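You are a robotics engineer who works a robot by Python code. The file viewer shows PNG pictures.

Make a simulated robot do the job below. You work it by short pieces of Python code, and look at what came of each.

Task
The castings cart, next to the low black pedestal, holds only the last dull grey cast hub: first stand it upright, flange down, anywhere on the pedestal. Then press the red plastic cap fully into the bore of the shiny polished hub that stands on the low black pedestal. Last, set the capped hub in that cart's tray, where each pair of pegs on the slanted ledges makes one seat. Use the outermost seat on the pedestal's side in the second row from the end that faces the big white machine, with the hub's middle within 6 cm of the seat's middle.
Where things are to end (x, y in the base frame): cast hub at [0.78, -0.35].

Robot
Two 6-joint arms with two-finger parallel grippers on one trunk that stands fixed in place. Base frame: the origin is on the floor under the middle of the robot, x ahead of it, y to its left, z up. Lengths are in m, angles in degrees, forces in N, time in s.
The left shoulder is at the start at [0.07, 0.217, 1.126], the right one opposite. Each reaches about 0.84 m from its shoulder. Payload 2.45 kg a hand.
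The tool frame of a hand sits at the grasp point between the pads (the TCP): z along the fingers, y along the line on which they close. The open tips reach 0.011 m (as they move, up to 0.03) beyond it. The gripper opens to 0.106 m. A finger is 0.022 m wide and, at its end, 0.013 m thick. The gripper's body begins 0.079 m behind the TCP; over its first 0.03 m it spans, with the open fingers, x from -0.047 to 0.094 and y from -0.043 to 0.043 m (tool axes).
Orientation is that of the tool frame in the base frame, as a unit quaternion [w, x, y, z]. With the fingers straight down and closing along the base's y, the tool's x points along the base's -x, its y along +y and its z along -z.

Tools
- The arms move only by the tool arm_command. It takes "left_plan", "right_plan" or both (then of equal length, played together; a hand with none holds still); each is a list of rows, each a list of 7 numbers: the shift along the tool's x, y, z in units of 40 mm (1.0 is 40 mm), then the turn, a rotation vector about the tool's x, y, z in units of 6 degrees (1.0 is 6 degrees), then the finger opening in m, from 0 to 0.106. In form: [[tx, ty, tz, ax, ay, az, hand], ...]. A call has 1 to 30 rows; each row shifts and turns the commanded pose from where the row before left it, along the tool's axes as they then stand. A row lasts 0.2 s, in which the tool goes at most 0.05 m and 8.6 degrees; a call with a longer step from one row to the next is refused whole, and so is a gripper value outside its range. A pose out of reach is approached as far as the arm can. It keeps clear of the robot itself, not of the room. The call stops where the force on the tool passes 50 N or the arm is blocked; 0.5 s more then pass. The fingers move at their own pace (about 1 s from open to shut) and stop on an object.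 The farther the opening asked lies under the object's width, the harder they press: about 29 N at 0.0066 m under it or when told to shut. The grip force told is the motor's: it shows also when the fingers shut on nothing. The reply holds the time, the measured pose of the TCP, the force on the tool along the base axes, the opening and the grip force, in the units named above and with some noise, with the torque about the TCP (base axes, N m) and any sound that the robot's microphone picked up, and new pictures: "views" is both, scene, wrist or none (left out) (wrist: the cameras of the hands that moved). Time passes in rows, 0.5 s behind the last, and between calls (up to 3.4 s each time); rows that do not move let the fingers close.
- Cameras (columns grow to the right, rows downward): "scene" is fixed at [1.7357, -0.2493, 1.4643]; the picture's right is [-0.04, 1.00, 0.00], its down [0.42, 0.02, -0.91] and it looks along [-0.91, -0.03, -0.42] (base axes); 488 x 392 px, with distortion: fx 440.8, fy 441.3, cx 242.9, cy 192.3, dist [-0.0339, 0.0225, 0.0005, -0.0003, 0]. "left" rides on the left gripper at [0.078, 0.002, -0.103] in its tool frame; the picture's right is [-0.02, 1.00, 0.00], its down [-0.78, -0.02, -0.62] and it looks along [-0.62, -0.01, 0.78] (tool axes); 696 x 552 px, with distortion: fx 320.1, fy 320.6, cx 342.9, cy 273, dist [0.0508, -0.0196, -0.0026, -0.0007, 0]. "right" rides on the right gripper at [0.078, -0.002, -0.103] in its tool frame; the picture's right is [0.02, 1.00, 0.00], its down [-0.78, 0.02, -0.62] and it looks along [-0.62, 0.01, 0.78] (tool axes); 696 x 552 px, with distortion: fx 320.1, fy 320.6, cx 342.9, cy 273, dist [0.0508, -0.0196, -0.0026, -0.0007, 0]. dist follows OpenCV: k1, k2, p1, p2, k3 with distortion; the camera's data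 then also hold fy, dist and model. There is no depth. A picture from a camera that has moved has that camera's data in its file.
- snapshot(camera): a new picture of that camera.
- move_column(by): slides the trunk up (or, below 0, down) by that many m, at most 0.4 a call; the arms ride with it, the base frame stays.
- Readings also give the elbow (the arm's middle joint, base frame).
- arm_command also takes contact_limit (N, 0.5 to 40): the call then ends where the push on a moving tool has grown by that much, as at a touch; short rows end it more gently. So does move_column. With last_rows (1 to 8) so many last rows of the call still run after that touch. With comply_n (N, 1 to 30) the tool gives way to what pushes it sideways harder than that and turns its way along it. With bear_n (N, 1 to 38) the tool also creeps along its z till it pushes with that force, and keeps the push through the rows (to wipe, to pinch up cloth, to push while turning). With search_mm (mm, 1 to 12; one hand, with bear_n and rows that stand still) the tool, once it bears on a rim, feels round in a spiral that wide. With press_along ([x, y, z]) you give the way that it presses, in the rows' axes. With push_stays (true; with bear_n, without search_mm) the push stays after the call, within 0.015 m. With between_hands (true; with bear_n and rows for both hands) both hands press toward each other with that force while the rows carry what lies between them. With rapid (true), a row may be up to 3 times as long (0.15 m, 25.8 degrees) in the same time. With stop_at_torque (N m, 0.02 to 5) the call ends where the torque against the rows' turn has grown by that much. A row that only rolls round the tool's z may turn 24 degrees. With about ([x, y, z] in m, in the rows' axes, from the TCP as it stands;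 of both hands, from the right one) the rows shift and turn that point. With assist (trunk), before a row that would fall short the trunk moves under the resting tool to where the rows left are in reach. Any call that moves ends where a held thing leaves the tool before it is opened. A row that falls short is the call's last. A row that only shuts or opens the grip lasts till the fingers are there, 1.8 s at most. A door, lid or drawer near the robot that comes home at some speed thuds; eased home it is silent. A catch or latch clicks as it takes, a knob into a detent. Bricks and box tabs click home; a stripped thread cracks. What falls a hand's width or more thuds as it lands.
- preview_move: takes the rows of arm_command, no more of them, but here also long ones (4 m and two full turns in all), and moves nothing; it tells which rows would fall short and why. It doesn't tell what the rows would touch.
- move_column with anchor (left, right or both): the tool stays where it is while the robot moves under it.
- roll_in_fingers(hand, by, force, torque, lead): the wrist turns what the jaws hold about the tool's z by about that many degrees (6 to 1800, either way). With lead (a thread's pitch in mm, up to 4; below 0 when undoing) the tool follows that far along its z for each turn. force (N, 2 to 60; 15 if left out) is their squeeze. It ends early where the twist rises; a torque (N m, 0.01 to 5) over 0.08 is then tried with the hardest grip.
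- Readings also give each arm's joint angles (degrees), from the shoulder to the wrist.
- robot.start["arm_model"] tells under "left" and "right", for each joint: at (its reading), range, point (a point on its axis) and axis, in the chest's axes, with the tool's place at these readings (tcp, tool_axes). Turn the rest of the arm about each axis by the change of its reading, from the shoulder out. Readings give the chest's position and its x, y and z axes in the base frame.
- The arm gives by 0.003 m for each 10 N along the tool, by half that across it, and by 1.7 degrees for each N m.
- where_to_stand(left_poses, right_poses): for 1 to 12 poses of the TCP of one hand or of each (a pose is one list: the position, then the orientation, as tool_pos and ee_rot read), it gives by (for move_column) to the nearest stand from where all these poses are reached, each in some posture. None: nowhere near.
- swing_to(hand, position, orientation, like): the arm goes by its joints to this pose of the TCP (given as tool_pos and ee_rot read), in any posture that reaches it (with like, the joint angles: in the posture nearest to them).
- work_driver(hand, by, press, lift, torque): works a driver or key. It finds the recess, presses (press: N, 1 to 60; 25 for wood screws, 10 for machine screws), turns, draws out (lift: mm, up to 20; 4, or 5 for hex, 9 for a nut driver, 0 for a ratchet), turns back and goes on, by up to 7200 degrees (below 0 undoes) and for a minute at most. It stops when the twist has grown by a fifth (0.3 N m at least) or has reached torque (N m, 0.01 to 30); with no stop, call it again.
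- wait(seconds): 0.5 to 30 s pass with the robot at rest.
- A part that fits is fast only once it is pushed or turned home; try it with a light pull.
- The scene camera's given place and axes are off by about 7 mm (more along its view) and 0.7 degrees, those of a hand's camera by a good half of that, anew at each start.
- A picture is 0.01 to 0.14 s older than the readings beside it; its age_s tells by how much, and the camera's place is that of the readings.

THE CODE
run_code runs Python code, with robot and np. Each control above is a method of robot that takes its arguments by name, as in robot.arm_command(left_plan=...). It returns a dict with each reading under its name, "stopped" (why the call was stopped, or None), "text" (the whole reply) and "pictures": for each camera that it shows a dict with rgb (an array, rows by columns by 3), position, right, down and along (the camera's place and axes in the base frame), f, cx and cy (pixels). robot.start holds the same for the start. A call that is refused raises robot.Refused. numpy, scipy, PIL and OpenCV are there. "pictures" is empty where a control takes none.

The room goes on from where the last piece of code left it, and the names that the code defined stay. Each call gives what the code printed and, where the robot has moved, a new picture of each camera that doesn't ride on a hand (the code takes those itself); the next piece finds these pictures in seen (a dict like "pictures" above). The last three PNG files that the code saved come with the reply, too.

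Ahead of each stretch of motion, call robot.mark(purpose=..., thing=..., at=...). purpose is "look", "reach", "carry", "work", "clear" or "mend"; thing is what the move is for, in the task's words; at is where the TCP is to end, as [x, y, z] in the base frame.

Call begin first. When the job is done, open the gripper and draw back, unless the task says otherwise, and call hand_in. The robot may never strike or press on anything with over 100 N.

Request:
begin()

```text
The code runs in /workdir/runs/start0.
time_s: 0.0
left_tool_pos: [0.3083, 0.3032, 1.1032]
left_ee_rot: [0.0, 0.003, 1.0, 0.001]
left_force: [0.4, 0.8, -0.7]
left_moment: [0.04, -0.04, -0.01]
left_width: 0.1056
left_grasp_force: 0.0
left_joint angles: [25.4, 131.1, 0.0, 129.6, 137.0, -87.2, 28.6]
left_elbow: [0.012, 0.4388, 1.312]
right_tool_pos: [0.2567, -0.7747, 1.1025]
right_ee_rot: [0.0, 0.0, 1.0, 0.0]
right_force: [0.4, -0.1, -0.1]
right_moment: [0.0, 0.02, -0.04]
right_width: 0.106
right_grasp_force: 0.0
right_joint angles: [-11.7, 112.4, 0.0, 25.4, 110.8, -104.3, -59.6]
right_elbow: [0.1208, -0.4914, 1.2279]
trunk travel left (down, up): [-0.598, 0.342]
chest position: [0.0011, -0.0023, 1.1261]
chest axes: [[1.0, -0.0002, -0.0013], [0.0002, 1.0, 0.0012], [0.0013, -0.0012, 1.0]]
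at 0 s; pictures: scene
```

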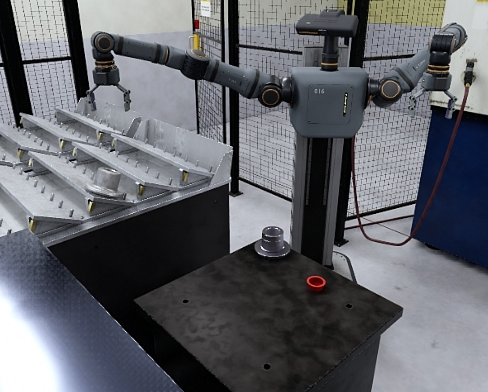

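```python
import numpy as np, cv2
from PIL import Image
print(robot.start.keys())
print(robot.start['text'])
print(robot.start['arm_model'])
P={}
for c in ['scene','left','right']:
    r=robot.snapshot(camera=c)
    p=r['pictures'][c]; P[c]=p
    print(c,{k:v for k,v in p.items() if k!='rgb'})
im=Image.fromarray(P['scene']['rgb']).resize((488*3,392*3),Image.BICUBIC); im.save('s.png')
Image.fromarray(P['left']['rgb']).save('l.png')
Image.fromarray(P['right']['rgb']).save('r.png')
```

```text
dict_keys(['stopped', 'text', 'time_s', 'left_tool_pos', 'left_ee_rot', 'left_force', 'left_moment', 'left_width', 'left_grasp_force', 'left_joint angles', 'left_elbow', 'right_tool_pos', 'right_ee_rot', 'right_force', 'right_moment', 'right_width', 'right_grasp_force', 'right_joint angles', 'right_elbow', 'trunk travel left (down, up)', 'chest position', 'chest axes', 'pictures', 'arm_model'])
time_s: 0.0
left_tool_pos: [0.3083, 0.3032, 1.1032]
left_ee_rot: [0.0, 0.003, 1.0, 0.001]
left_force: [0.4, 0.8, -0.7]
left_moment: [0.04, -0.04, -0.01]
left_width: 0.1056
left_grasp_force: 0.0
left_joint angles: [25.4, 131.1, 0.0, 129.6, 137.0, -87.2, 28.6]
left_elbow: [0.012, 0.4388, 1.312]
right_tool_pos: [0.2567, -0.7747, 1.1025]
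right_ee_rot: [0.0, 0.0, 1.0, 0.0]
right_force: [0.4, -0.1, -0.1]
right_moment: [0.0, 0.02, -0.04]
right_width: 0.106
right_grasp_force: 0.0
right_joint angles: [-11.7, 112.4, 0.0, 25.4, 110.8, -104.3, -59.6]
right_elbow: [0.1208, -0.4914, 1.2279]
trunk travel left (down, up): [-0.598, 0.342]
chest position: [0.0011, -0.0023, 1.1261]
chest axes: [[1.0, -0.0002, -0.0013], [0.0002, 1.0, 0.0012], [0.0013, -0.0012, 1.0]]
{'left': {'at': [25.42, 131.11, 0.0, 129.58, 137.05, -87.24, 28.57], 'range': [[-66.0, 170.0], [-23.0, 147.0], [0.0, 0.0], [2.0, 144.0], [-164.0, 164.0], [-115.0, 55.0], [-172.0, 172.0]], 'point': [[0.0685, 0.149, 0.0004], [0.0685, 0.218, 0.0003], [0.0432, 0.2853, 0.0532], [0.011, 0.4424, 0.1894], [0.1119, 0.4101, 0.2063], [0.3039, 0.3048, 0.1962], [0.304, 0.3048, 0.1412]], 'axis': [[0.0, -1.0, 0.0012], [0.9026, 0.0005, 0.4305], [0.0, 0.0, 0.0], [0.3244, 0.6567, -0.6808], [-0.876, 0.4802, 0.0458], [-0.4807, -0.8769, 0.0002], [-0.0019, 0.0013, 1.0]], 'slides': [False, False, False, False, False, False, False], 'tcp': [0.3043, 0.3045, -0.0208], 'tool_axes': [[-1.0, 0.0028, -0.0019], [0.0028, 1.0, -0.0013], [0.0019, -0.0013, -1.0]]}, 'right': {'at': [-11.72, 112.4, 0.0, 25.36, 110.78, -104.35, -59.65], 'range': [[-66.0, 170.0], [-23.0, 147.0], [0.0, 0.0], [2.0, 144.0], [-164.0, 164.0], [-115.0, 55.0], [-172.0, 172.0]], 'point': [[0.0685, -0.1464, 0.0007], [0.0685, -0.2154, 0.0008], [0.0754, -0.2979, 0.0342], [0.1204, -0.4904, 0.1062], [0.1456, -0.5883, 0.1423], [0.2528, -0.7714, 0.1975], [0.2529, -0.7715, 0.1425]], 'axis': [[0.0, -1.0, 0.0012], [-0.9794, 0.0002, 0.2018], [0.0, 0.0, 0.0], [0.1866, 0.3821, 0.9051], [0.489, -0.8352, 0.2518], [-0.8629, -0.5054, -0.0008], [0.0028, -0.0031, -1.0]], 'slides': [False, False, False, False, False, False, False], 'tcp': [0.2534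, -0.7721, -0.0195], 'tool_axes': [[-1.0, -0.0001, -0.0028], [-0.0001, 1.0, -0.0031], [0.0028, -0.0031, -1.0]]}}
scene {'position': array([ 1.7357, -0.2493,  1.4643]), 'right': array([-0.036 ,  0.9994,  0.    ]), 'down': array([ 0.4222,  0.0152, -0.9064]), 'along': array([-0.9058, -0.0326, -0.4225]), 'f': 440.8, 'cx': 242.9, 'cy': 192.3, 'fy': 441.3, 'dist': array([-0.0339,  0.0225,  0.0005, -0.0003,  0.    ]), 'model': 'radial', 'age_s': 0.102}
left {'position': array([0.2289, 0.3043, 1.2071]), 'right': array([0.0255, 0.9997, 0.001 ]), 'down': array([ 0.7837, -0.0206,  0.6209]), 'along': array([ 0.6207, -0.015 , -0.7839]), 'f': 320.1, 'cx': 342.9, 'cy': 273.0, 'fy': 320.6, 'dist': array([ 0.0508, -0.0196, -0.0026, -0.0007,  0.    ]), 'model': 'radial', 'age_s': 0.099}
right {'position': array([ 0.1782, -0.7768,  1.2069]), 'right': array([-0.0209,  0.9998, -0.0012]), 'down': array([0.782 , 0.0171, 0.6231]), 'along': array([ 0.6229,  0.0121, -0.7822]), 'f': 320.1, 'cx': 342.9, 'cy': 273.0, 'fy': 320.6, 'dist': array([ 0.0508, -0.0196, -0.0026, -0.0007,  0.    ]), 'model': 'radial', 'age_s': 0.1}
at 0 s; pictures: s.png, l.png, r.png
```

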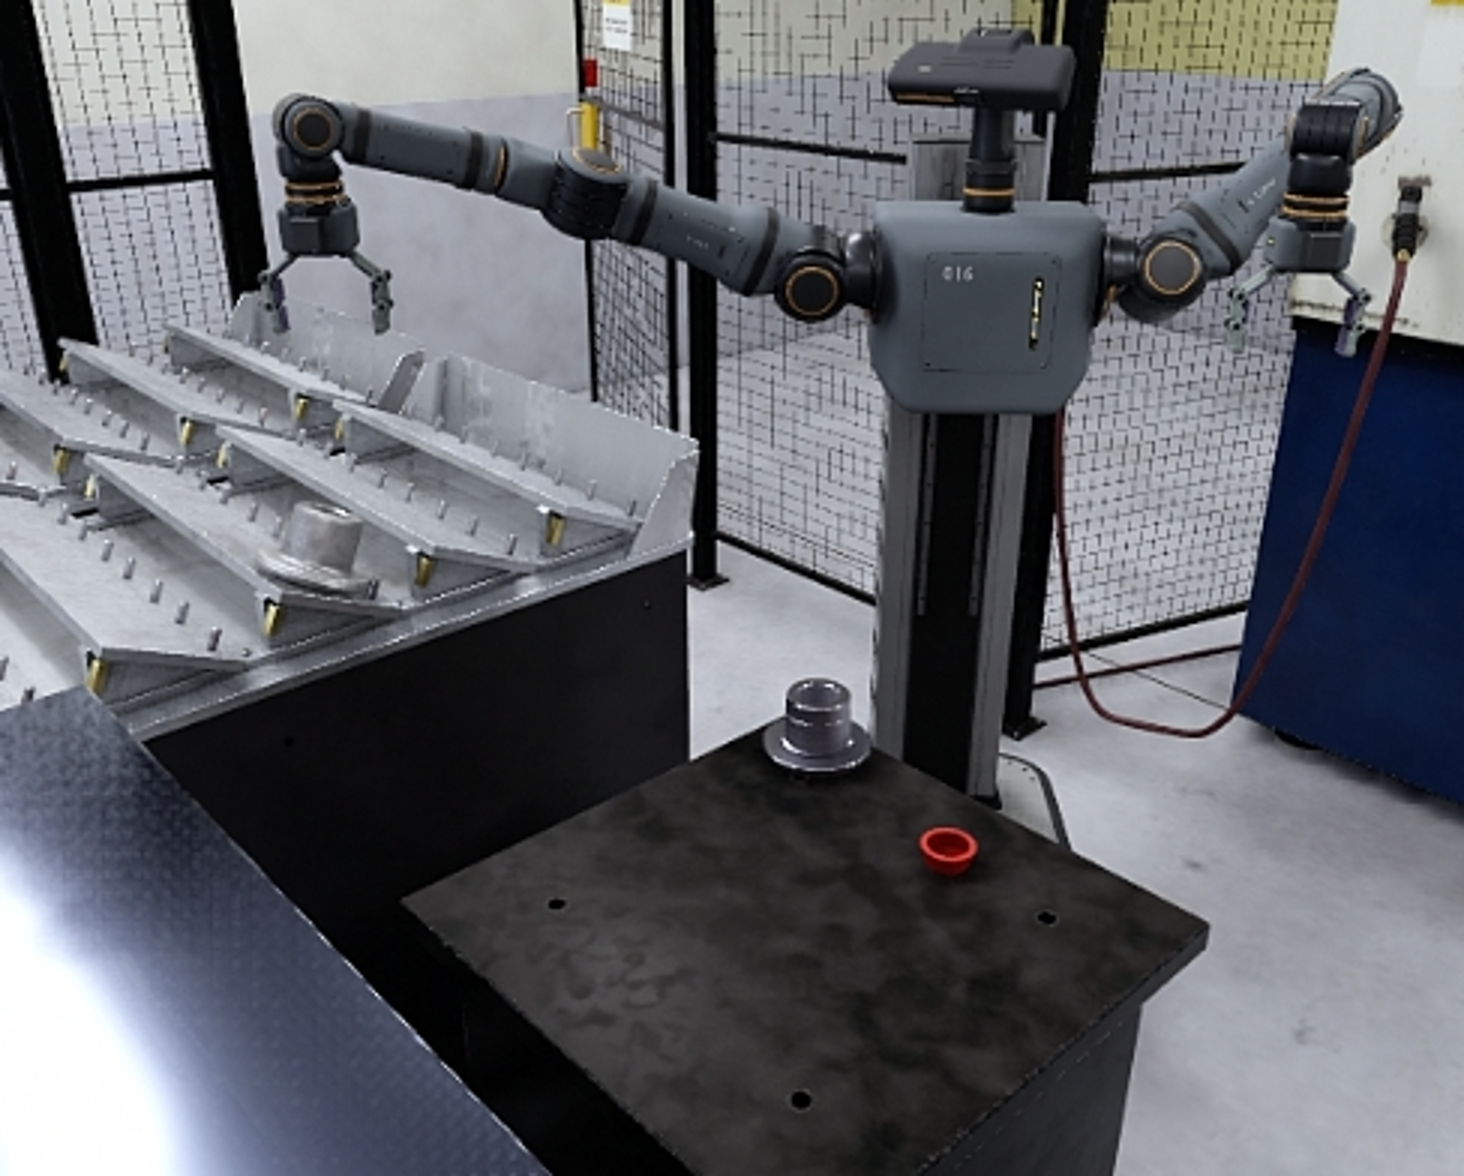

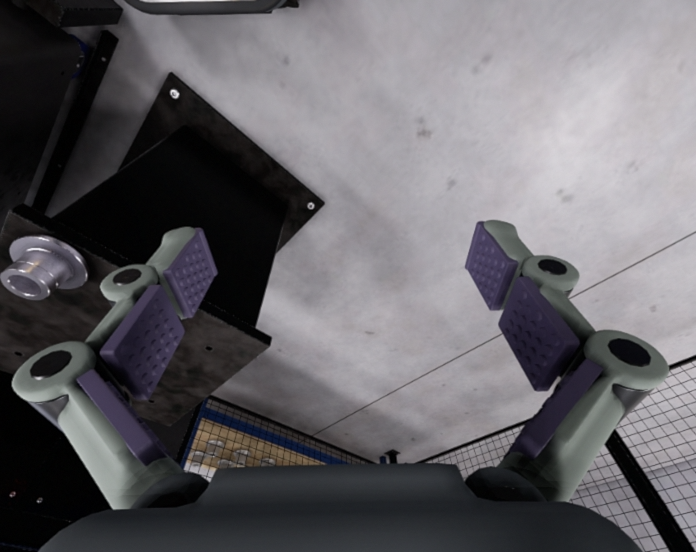

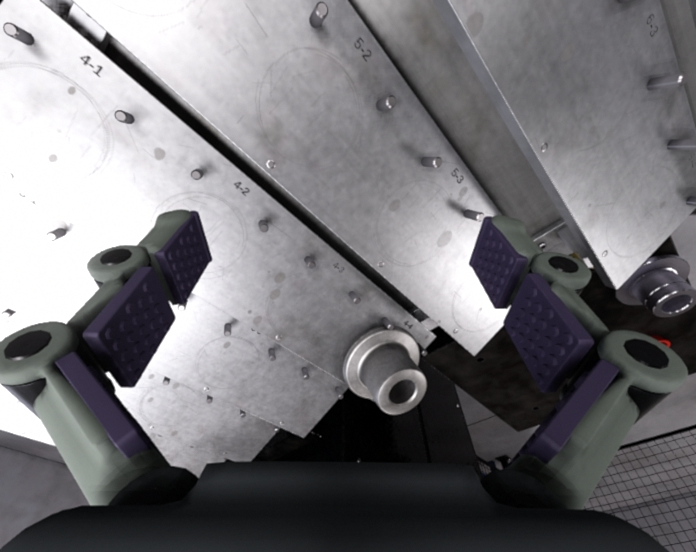

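```python
from scipy.spatial.transform import Rotation as Rot
from scipy.optimize import least_squares
def KM(p): return np.array([[p['f'],0,p['cx']],[0,p.get('fy',p['f']),p['cy']],[0,0,1.]])
def RM(p): return np.array([p['right'],p['down'],p['along']],float)
def ray(p,u,v):
    n=cv2.undistortPoints(np.array([[[u,v]]],float),KM(p),np.array(p['dist'],float))[0,0]
    d=RM(p).T@np.array([n[0],n[1],1.]); return d/np.linalg.norm(d)
def proj(p,X):
    X=np.atleast_2d(np.array(X,float))
    Xc=(X-p['position'])@RM(p).T
    uv,_=cv2.projectPoints(Xc,np.zeros(3),np.zeros(3),KM(p),np.array(p['dist'],float))
    return uv[:,0,:]
def onz(p,u,v,z):
    d=ray(p,u,v); o=np.array(p['position']); return o+d*(z-o[2])/d[2]
def tri(*obs):
    A=np.zeros((3,3));b=np.zeros(3)
    for p,u,v in obs:
        d=ray(p,u,v);M=np.eye(3)-np.outer(d,d);A+=M;b+=M@p['position']
    X=np.linalg.solve(A,b)
    res=[np.linalg.norm(np.cross(ray(p,u,v),X-p['position'])) for p,u,v in obs]
    return X.round(4),np.round(res,4)
def crop(p,u0,v0,u1,v1,s,name,gamma=1.0,grid=10,marks=None):
    a=p['rgb'][v0:v1,u0:u1]
    a=(255*(a/255.)**gamma).astype(np.uint8)
    a=cv2.resize(a,None,fx=s,fy=s,interpolation=cv2.INTER_CUBIC).copy()
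    if grid:
        for u in range((u0//grid+1)*grid,u1,grid):
            x=int((u-u0+.5)*s); cv2.line(a,(x,0),(x,8),(0,255,0),1); cv2.putText(a,str(u),(x-10,20),0,0.35,(0,255,0),1)
        for v in range((v0//grid+1)*grid,v1,grid):
            y=int((v-v0+.5)*s); cv2.line(a,(0,y),(8,y),(0,255,0),1); cv2.putText(a,str(v),(10,y+4),0,0.35,(0,255,0),1)
    if marks is not None:
        for m in marks:
            cv2.circle(a,(int(round((m[0]-u0+.5)*s)),int(round((m[1]-v0+.5)*s))),1,(255,0,255),-1)
    Image.fromarray(a).save(name)
crop(P['scene'],0,90,250,260,6,'a.png')
crop(P['scene'],230,210,350,310,10,'b.png',0.7)
crop(P['right'],300,200,696,470,4,'c.png',1.0,20)
```

```text
at 0 s; pictures: a.png, b.png, c.png
```

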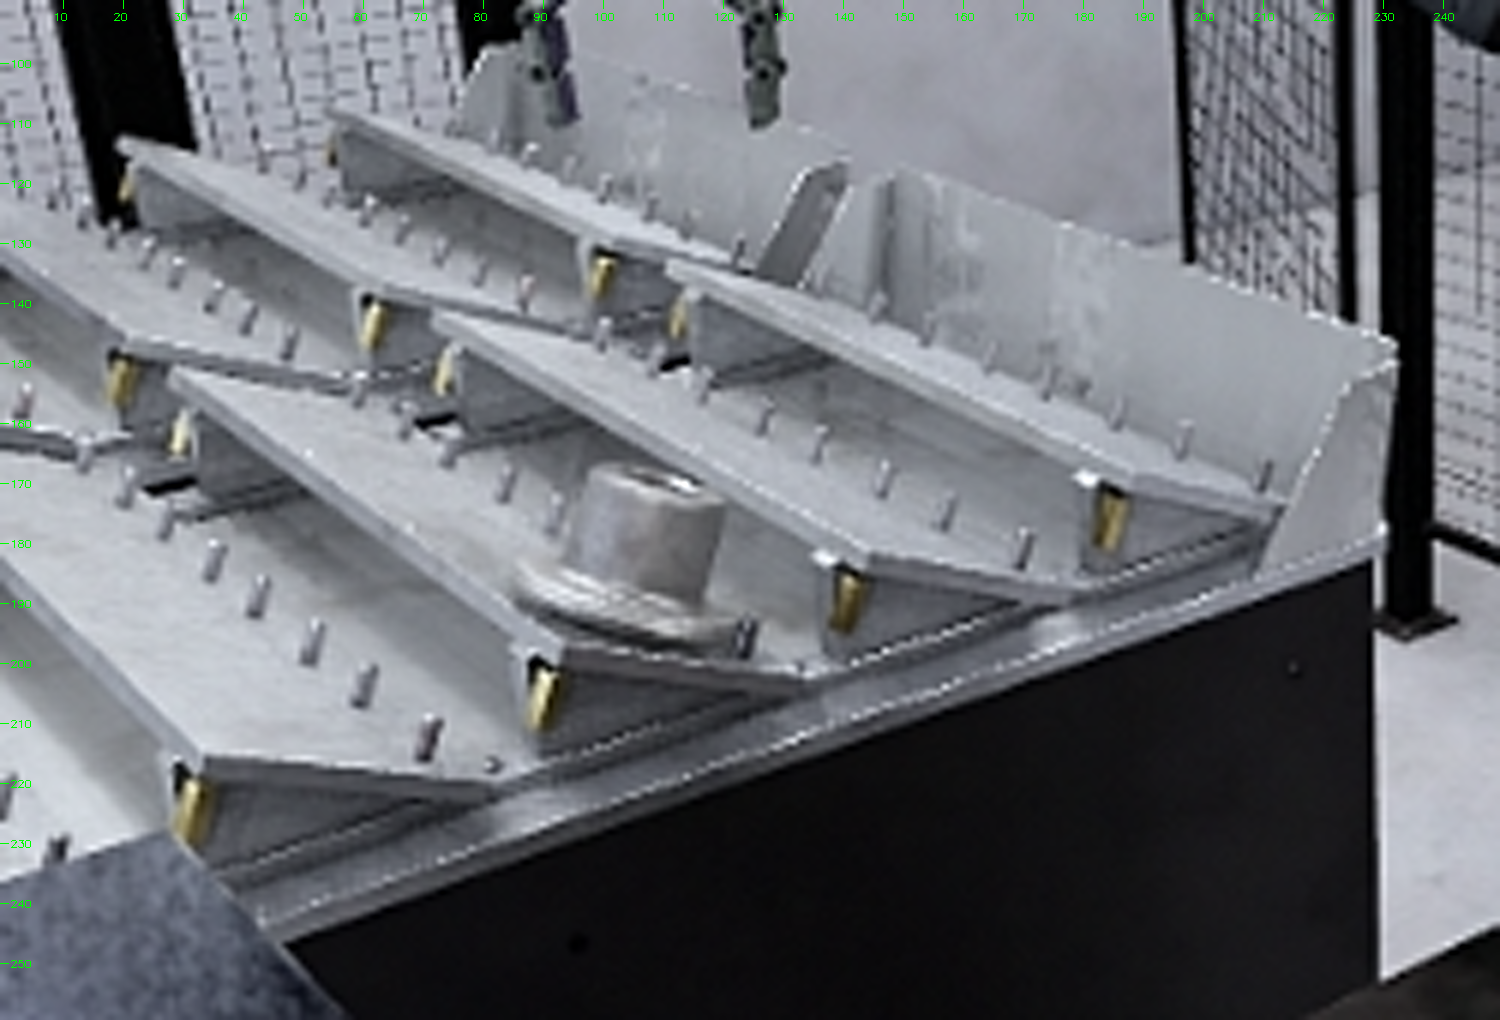

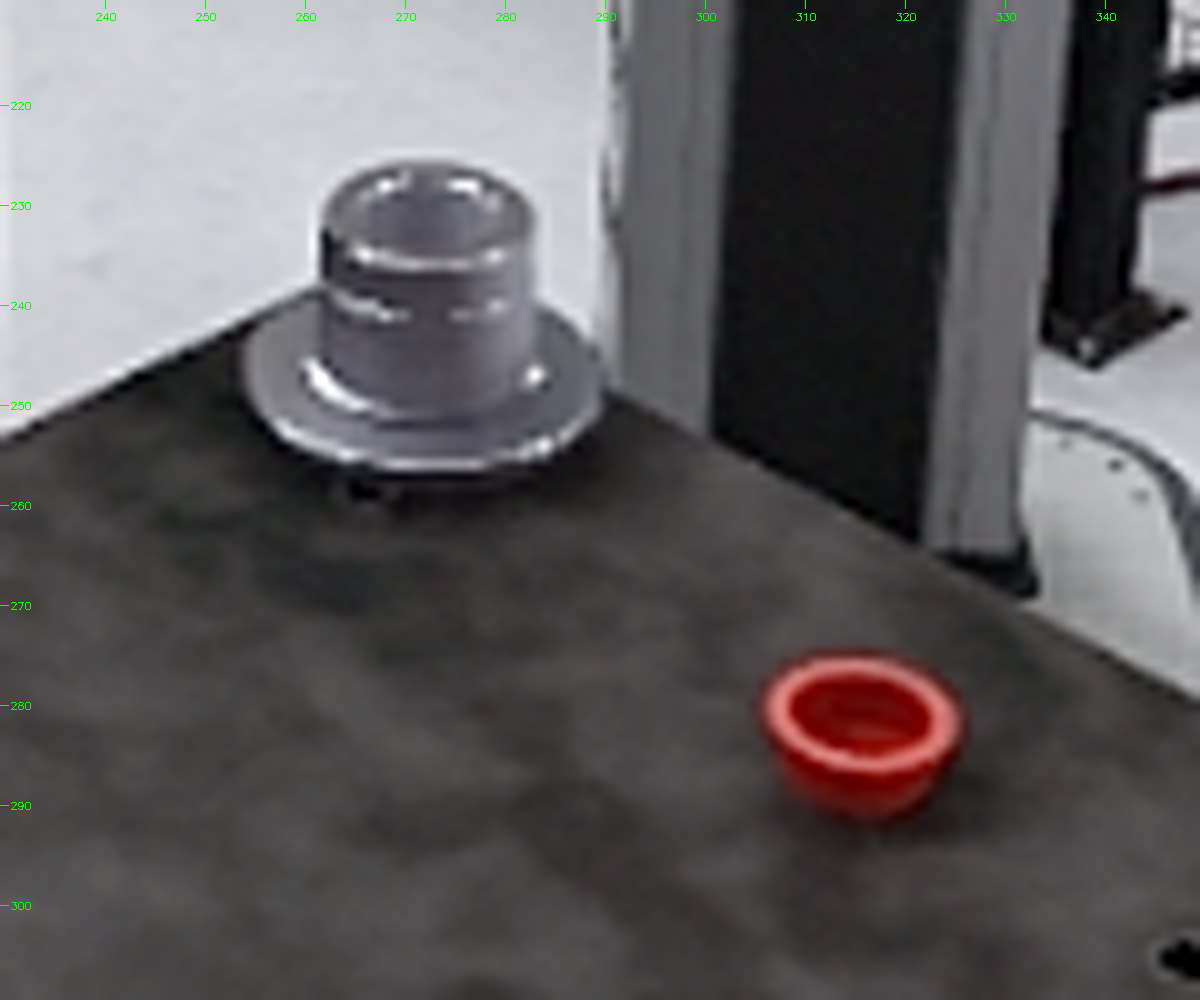

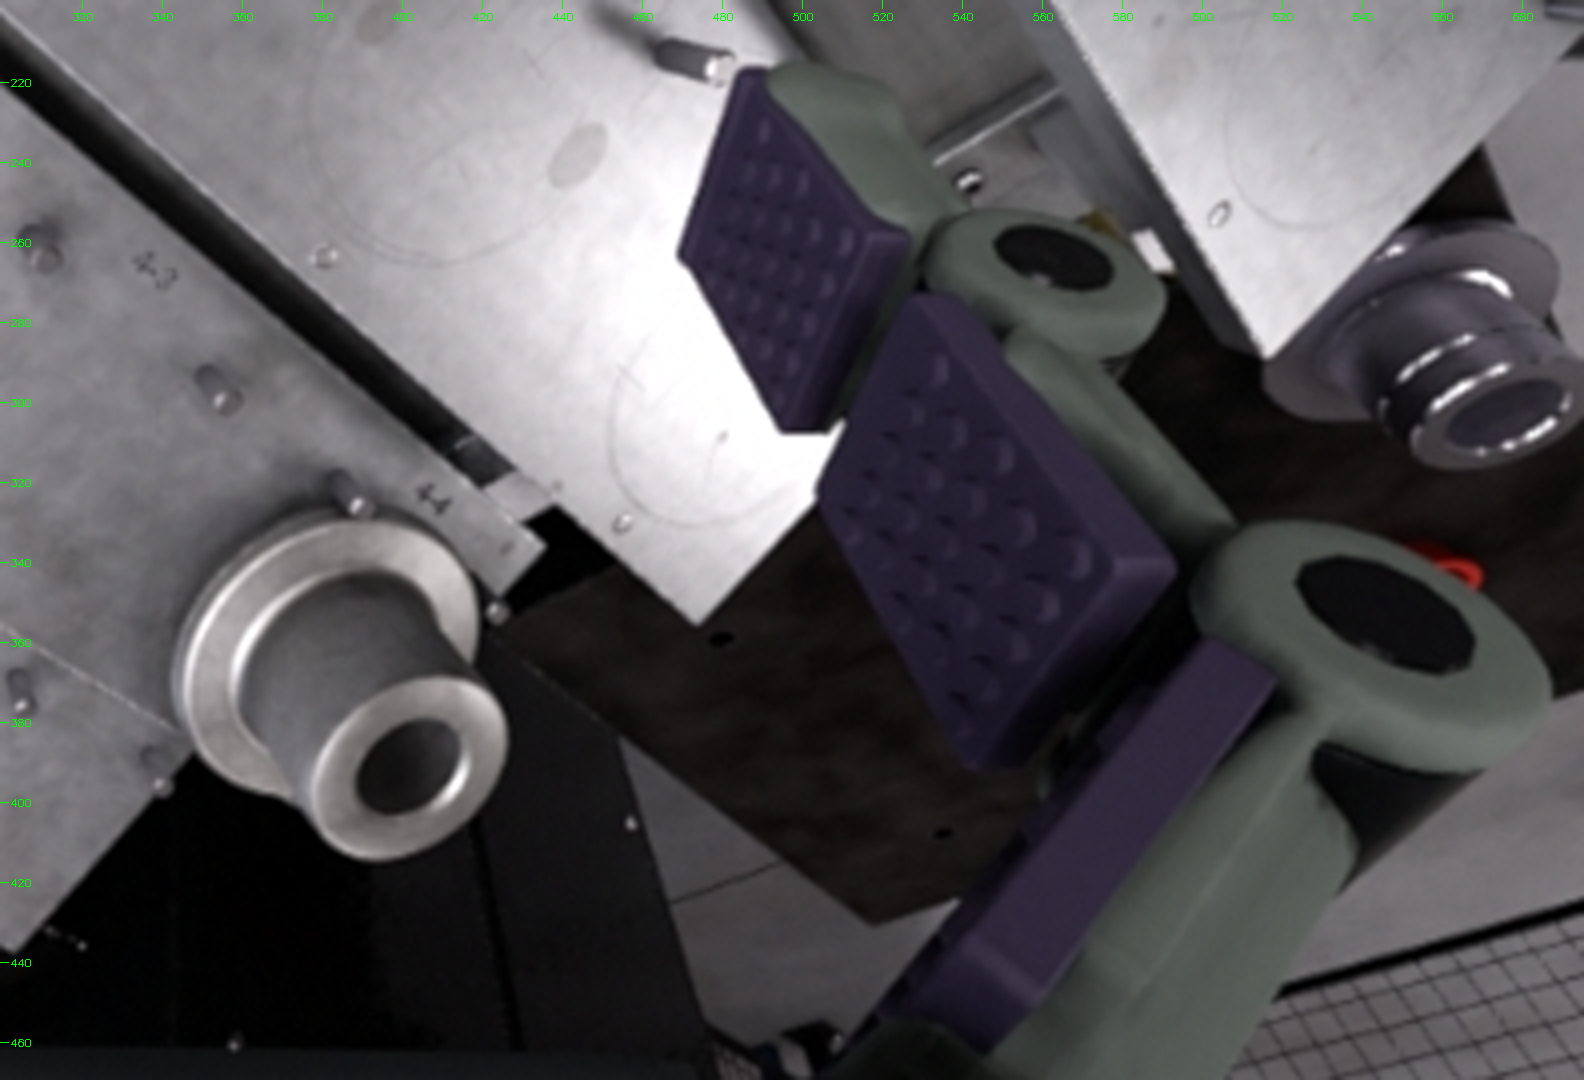

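```python
S,L,R_=P['scene'],P['left'],P['right']
print('cast top',tri((S,108.5,170.3),(R_,402,391.5)))
print('pol top',tri((S,272.3,230.8),(R_,676,302.5)))
print('pol top',tri((S,272.3,230.8),(L,24,283)))
print('cap',tri((S,315.7,280.8),(R_,660,344)))
crop(L,0,180,300,480,5,'a.png',0.55,20)
crop(R_,0,0,696,480,2,'b.png',1.3,40)
crop(S,120,220,420,392,5,'c.png',0.6,20)
```

```text
cast top (array([ 0.5529, -0.6902,  0.9773]), array([0.0031, 0.0031]))
pol top (array([ 0.5618, -0.1986,  0.7923]), array([0.0044, 0.0044]))
pol top (array([ 0.5618, -0.2085,  0.7963]), array([0.0095, 0.0095]))
cap (array([ 0.7344, -0.0802,  0.7385]), array([0.0072, 0.0072]))
at 0 s; pictures: a.png, b.png, c.png
```

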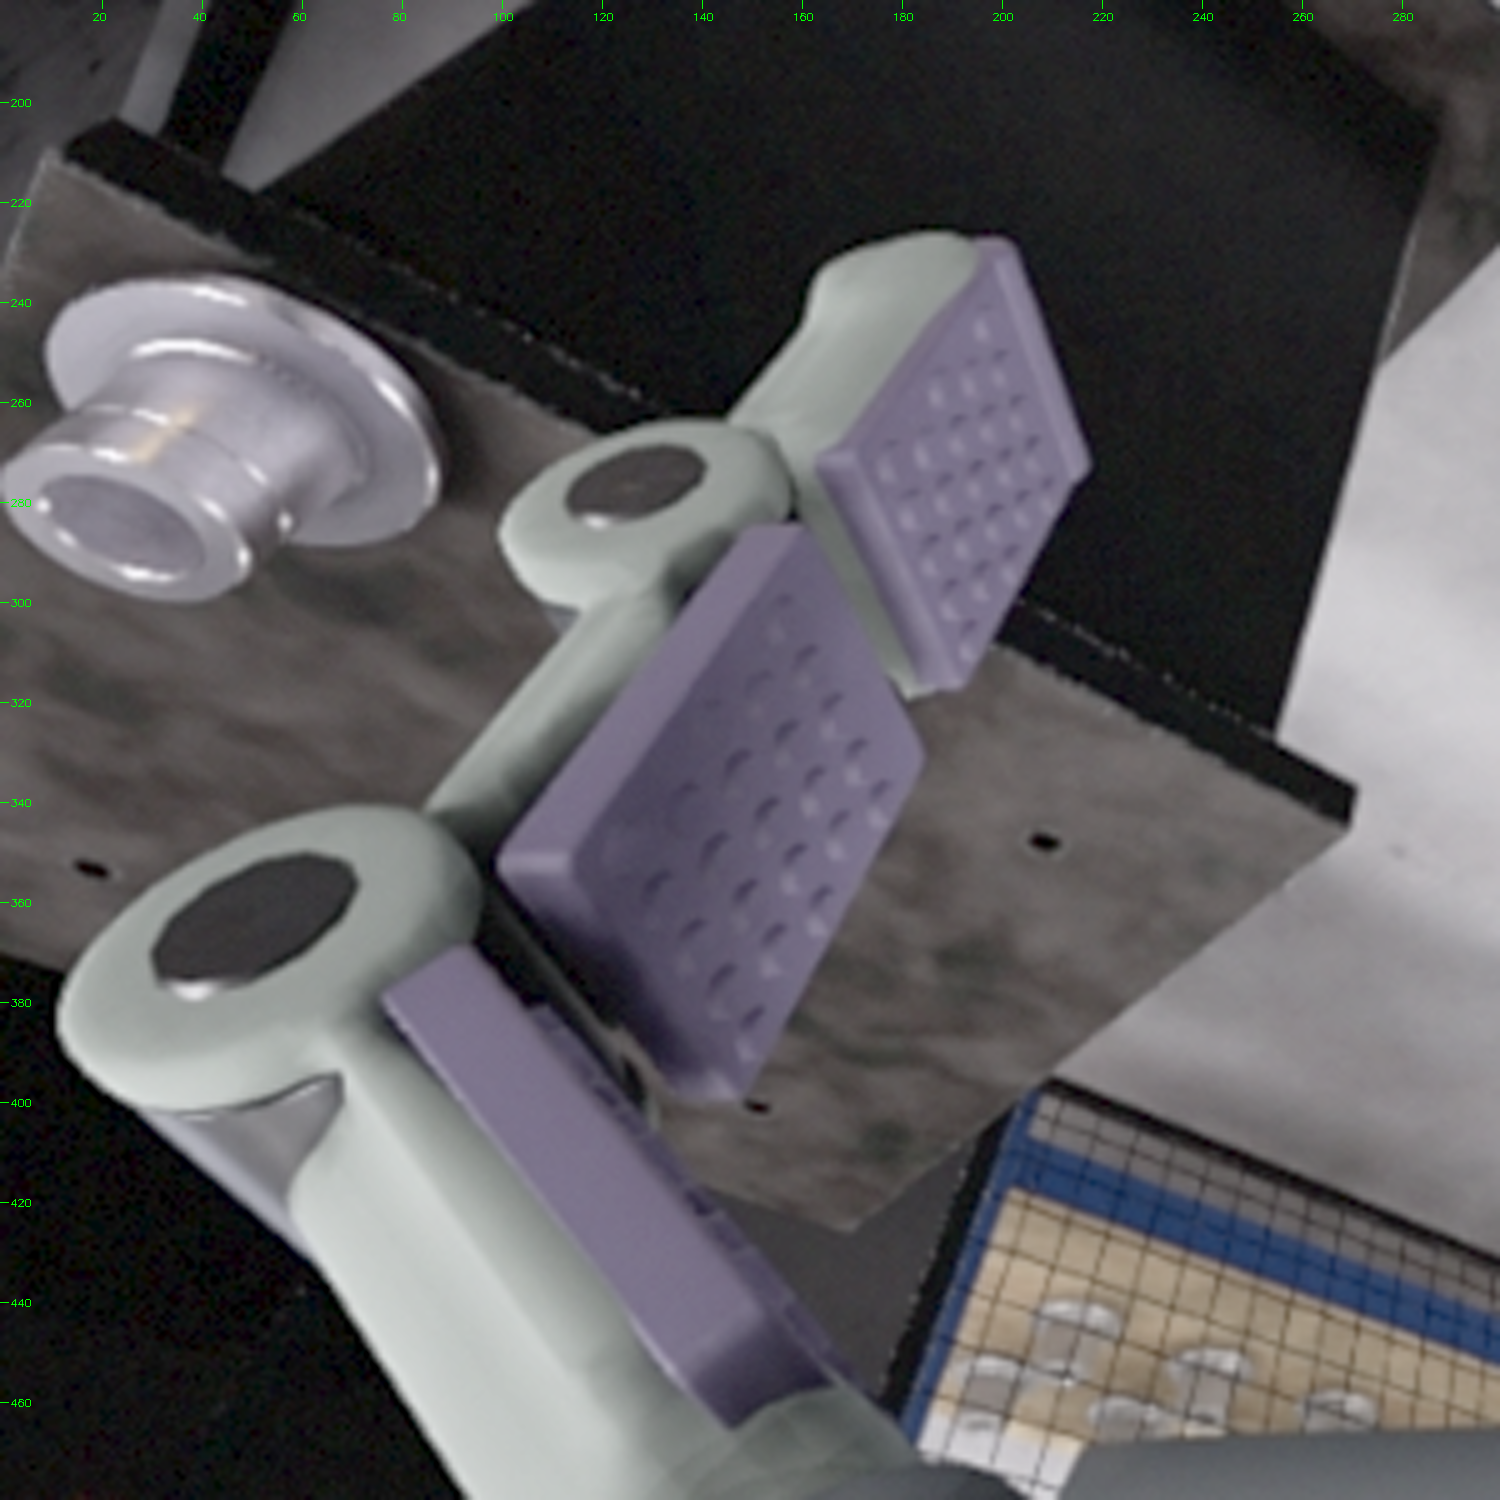

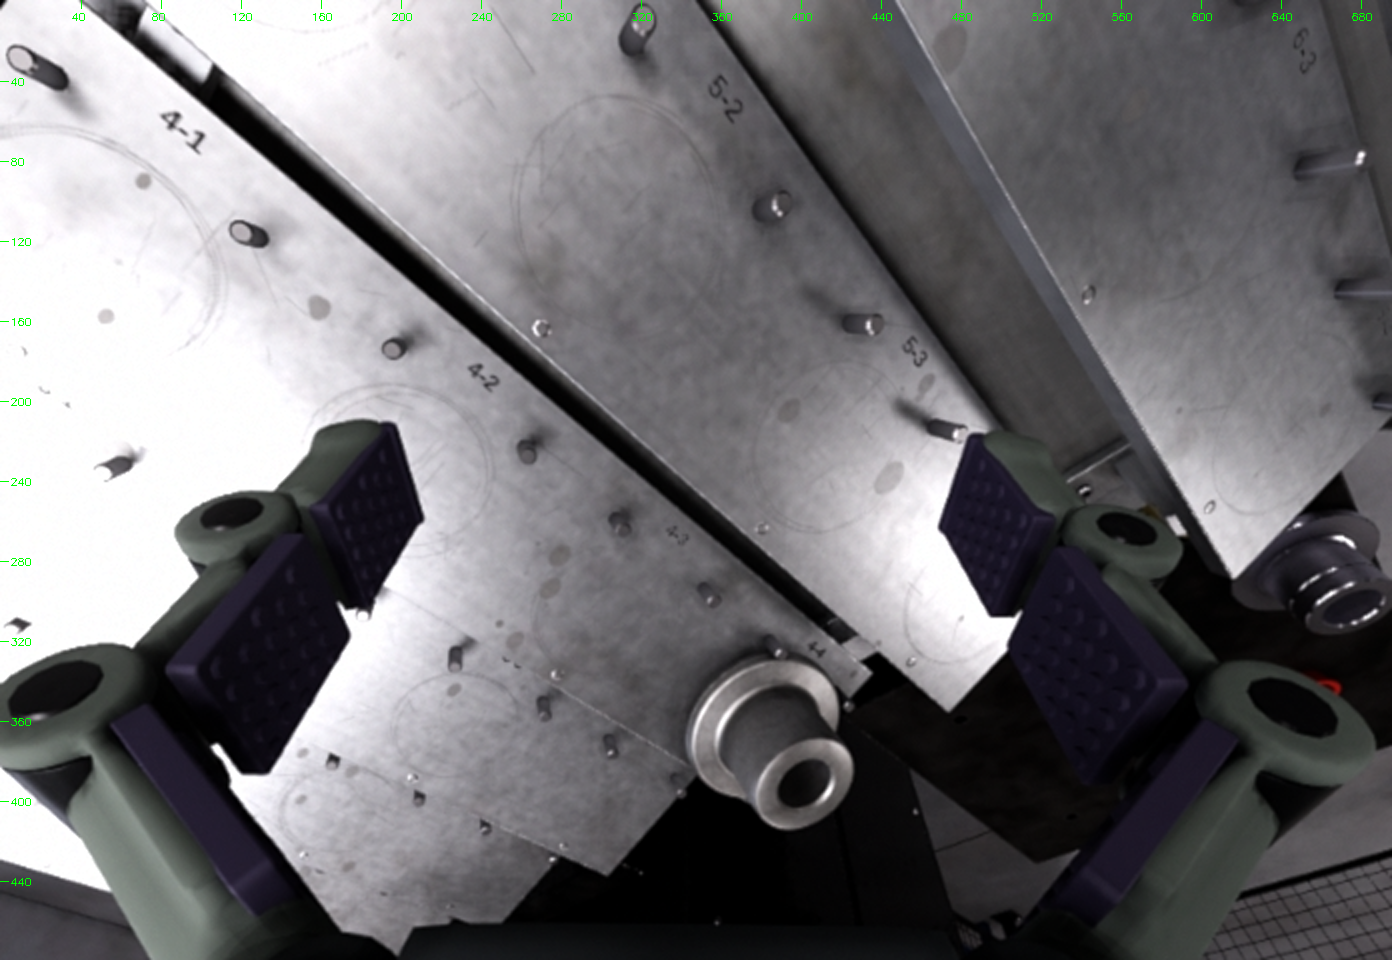

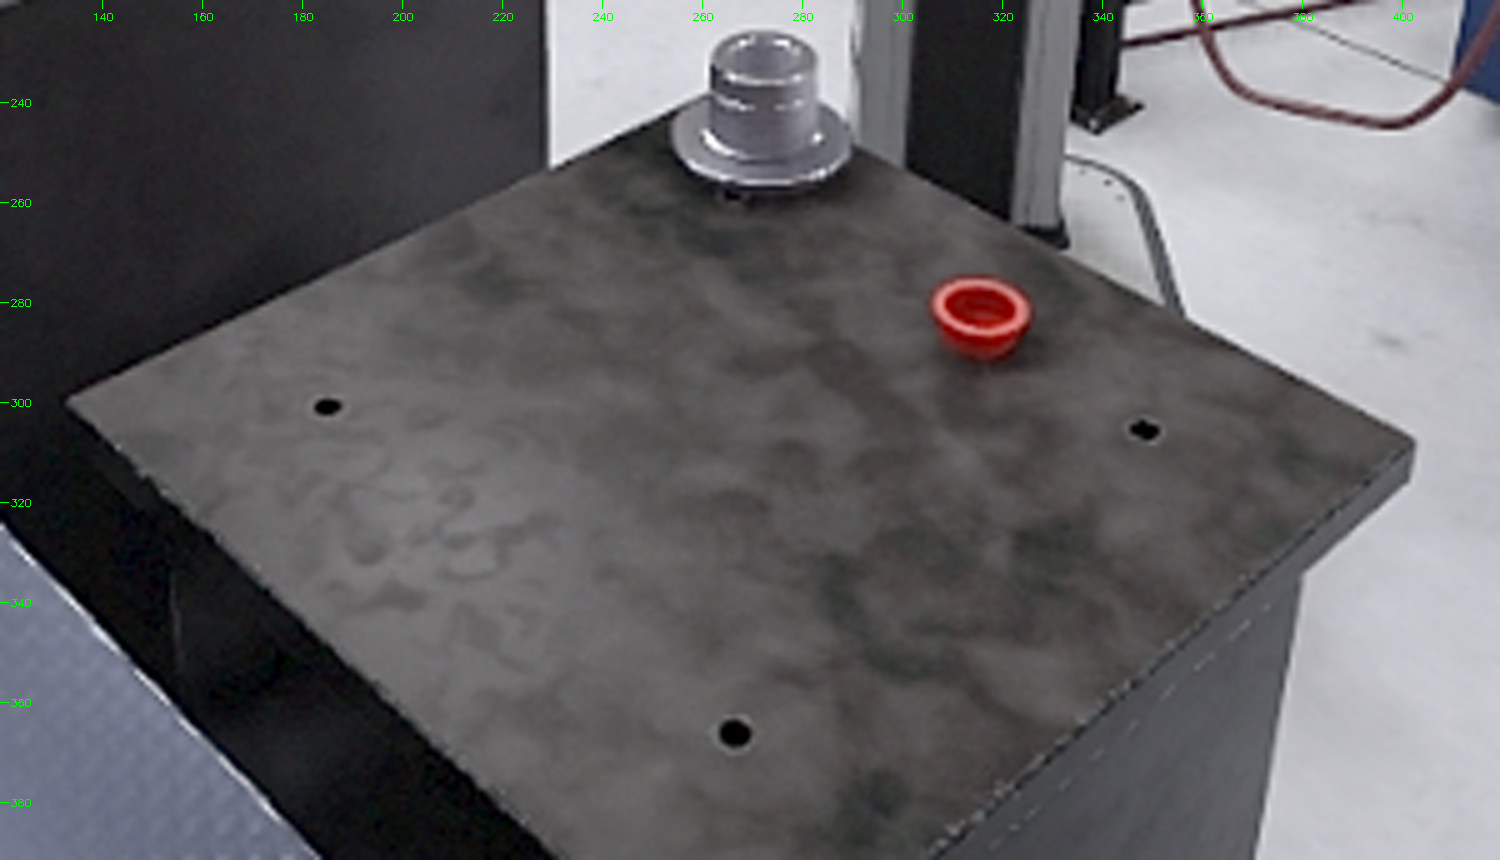

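```python
crop(S,80,130,220,215,11,'a.png',1.4,10)
crop(R_,330,300,450,430,10,'b.png',0.9,10)
crop(S,20,150,140,240,12,'c.png',1.4,10)
```

```text
at 0 s; pictures: a.png, b.png, c.png
```

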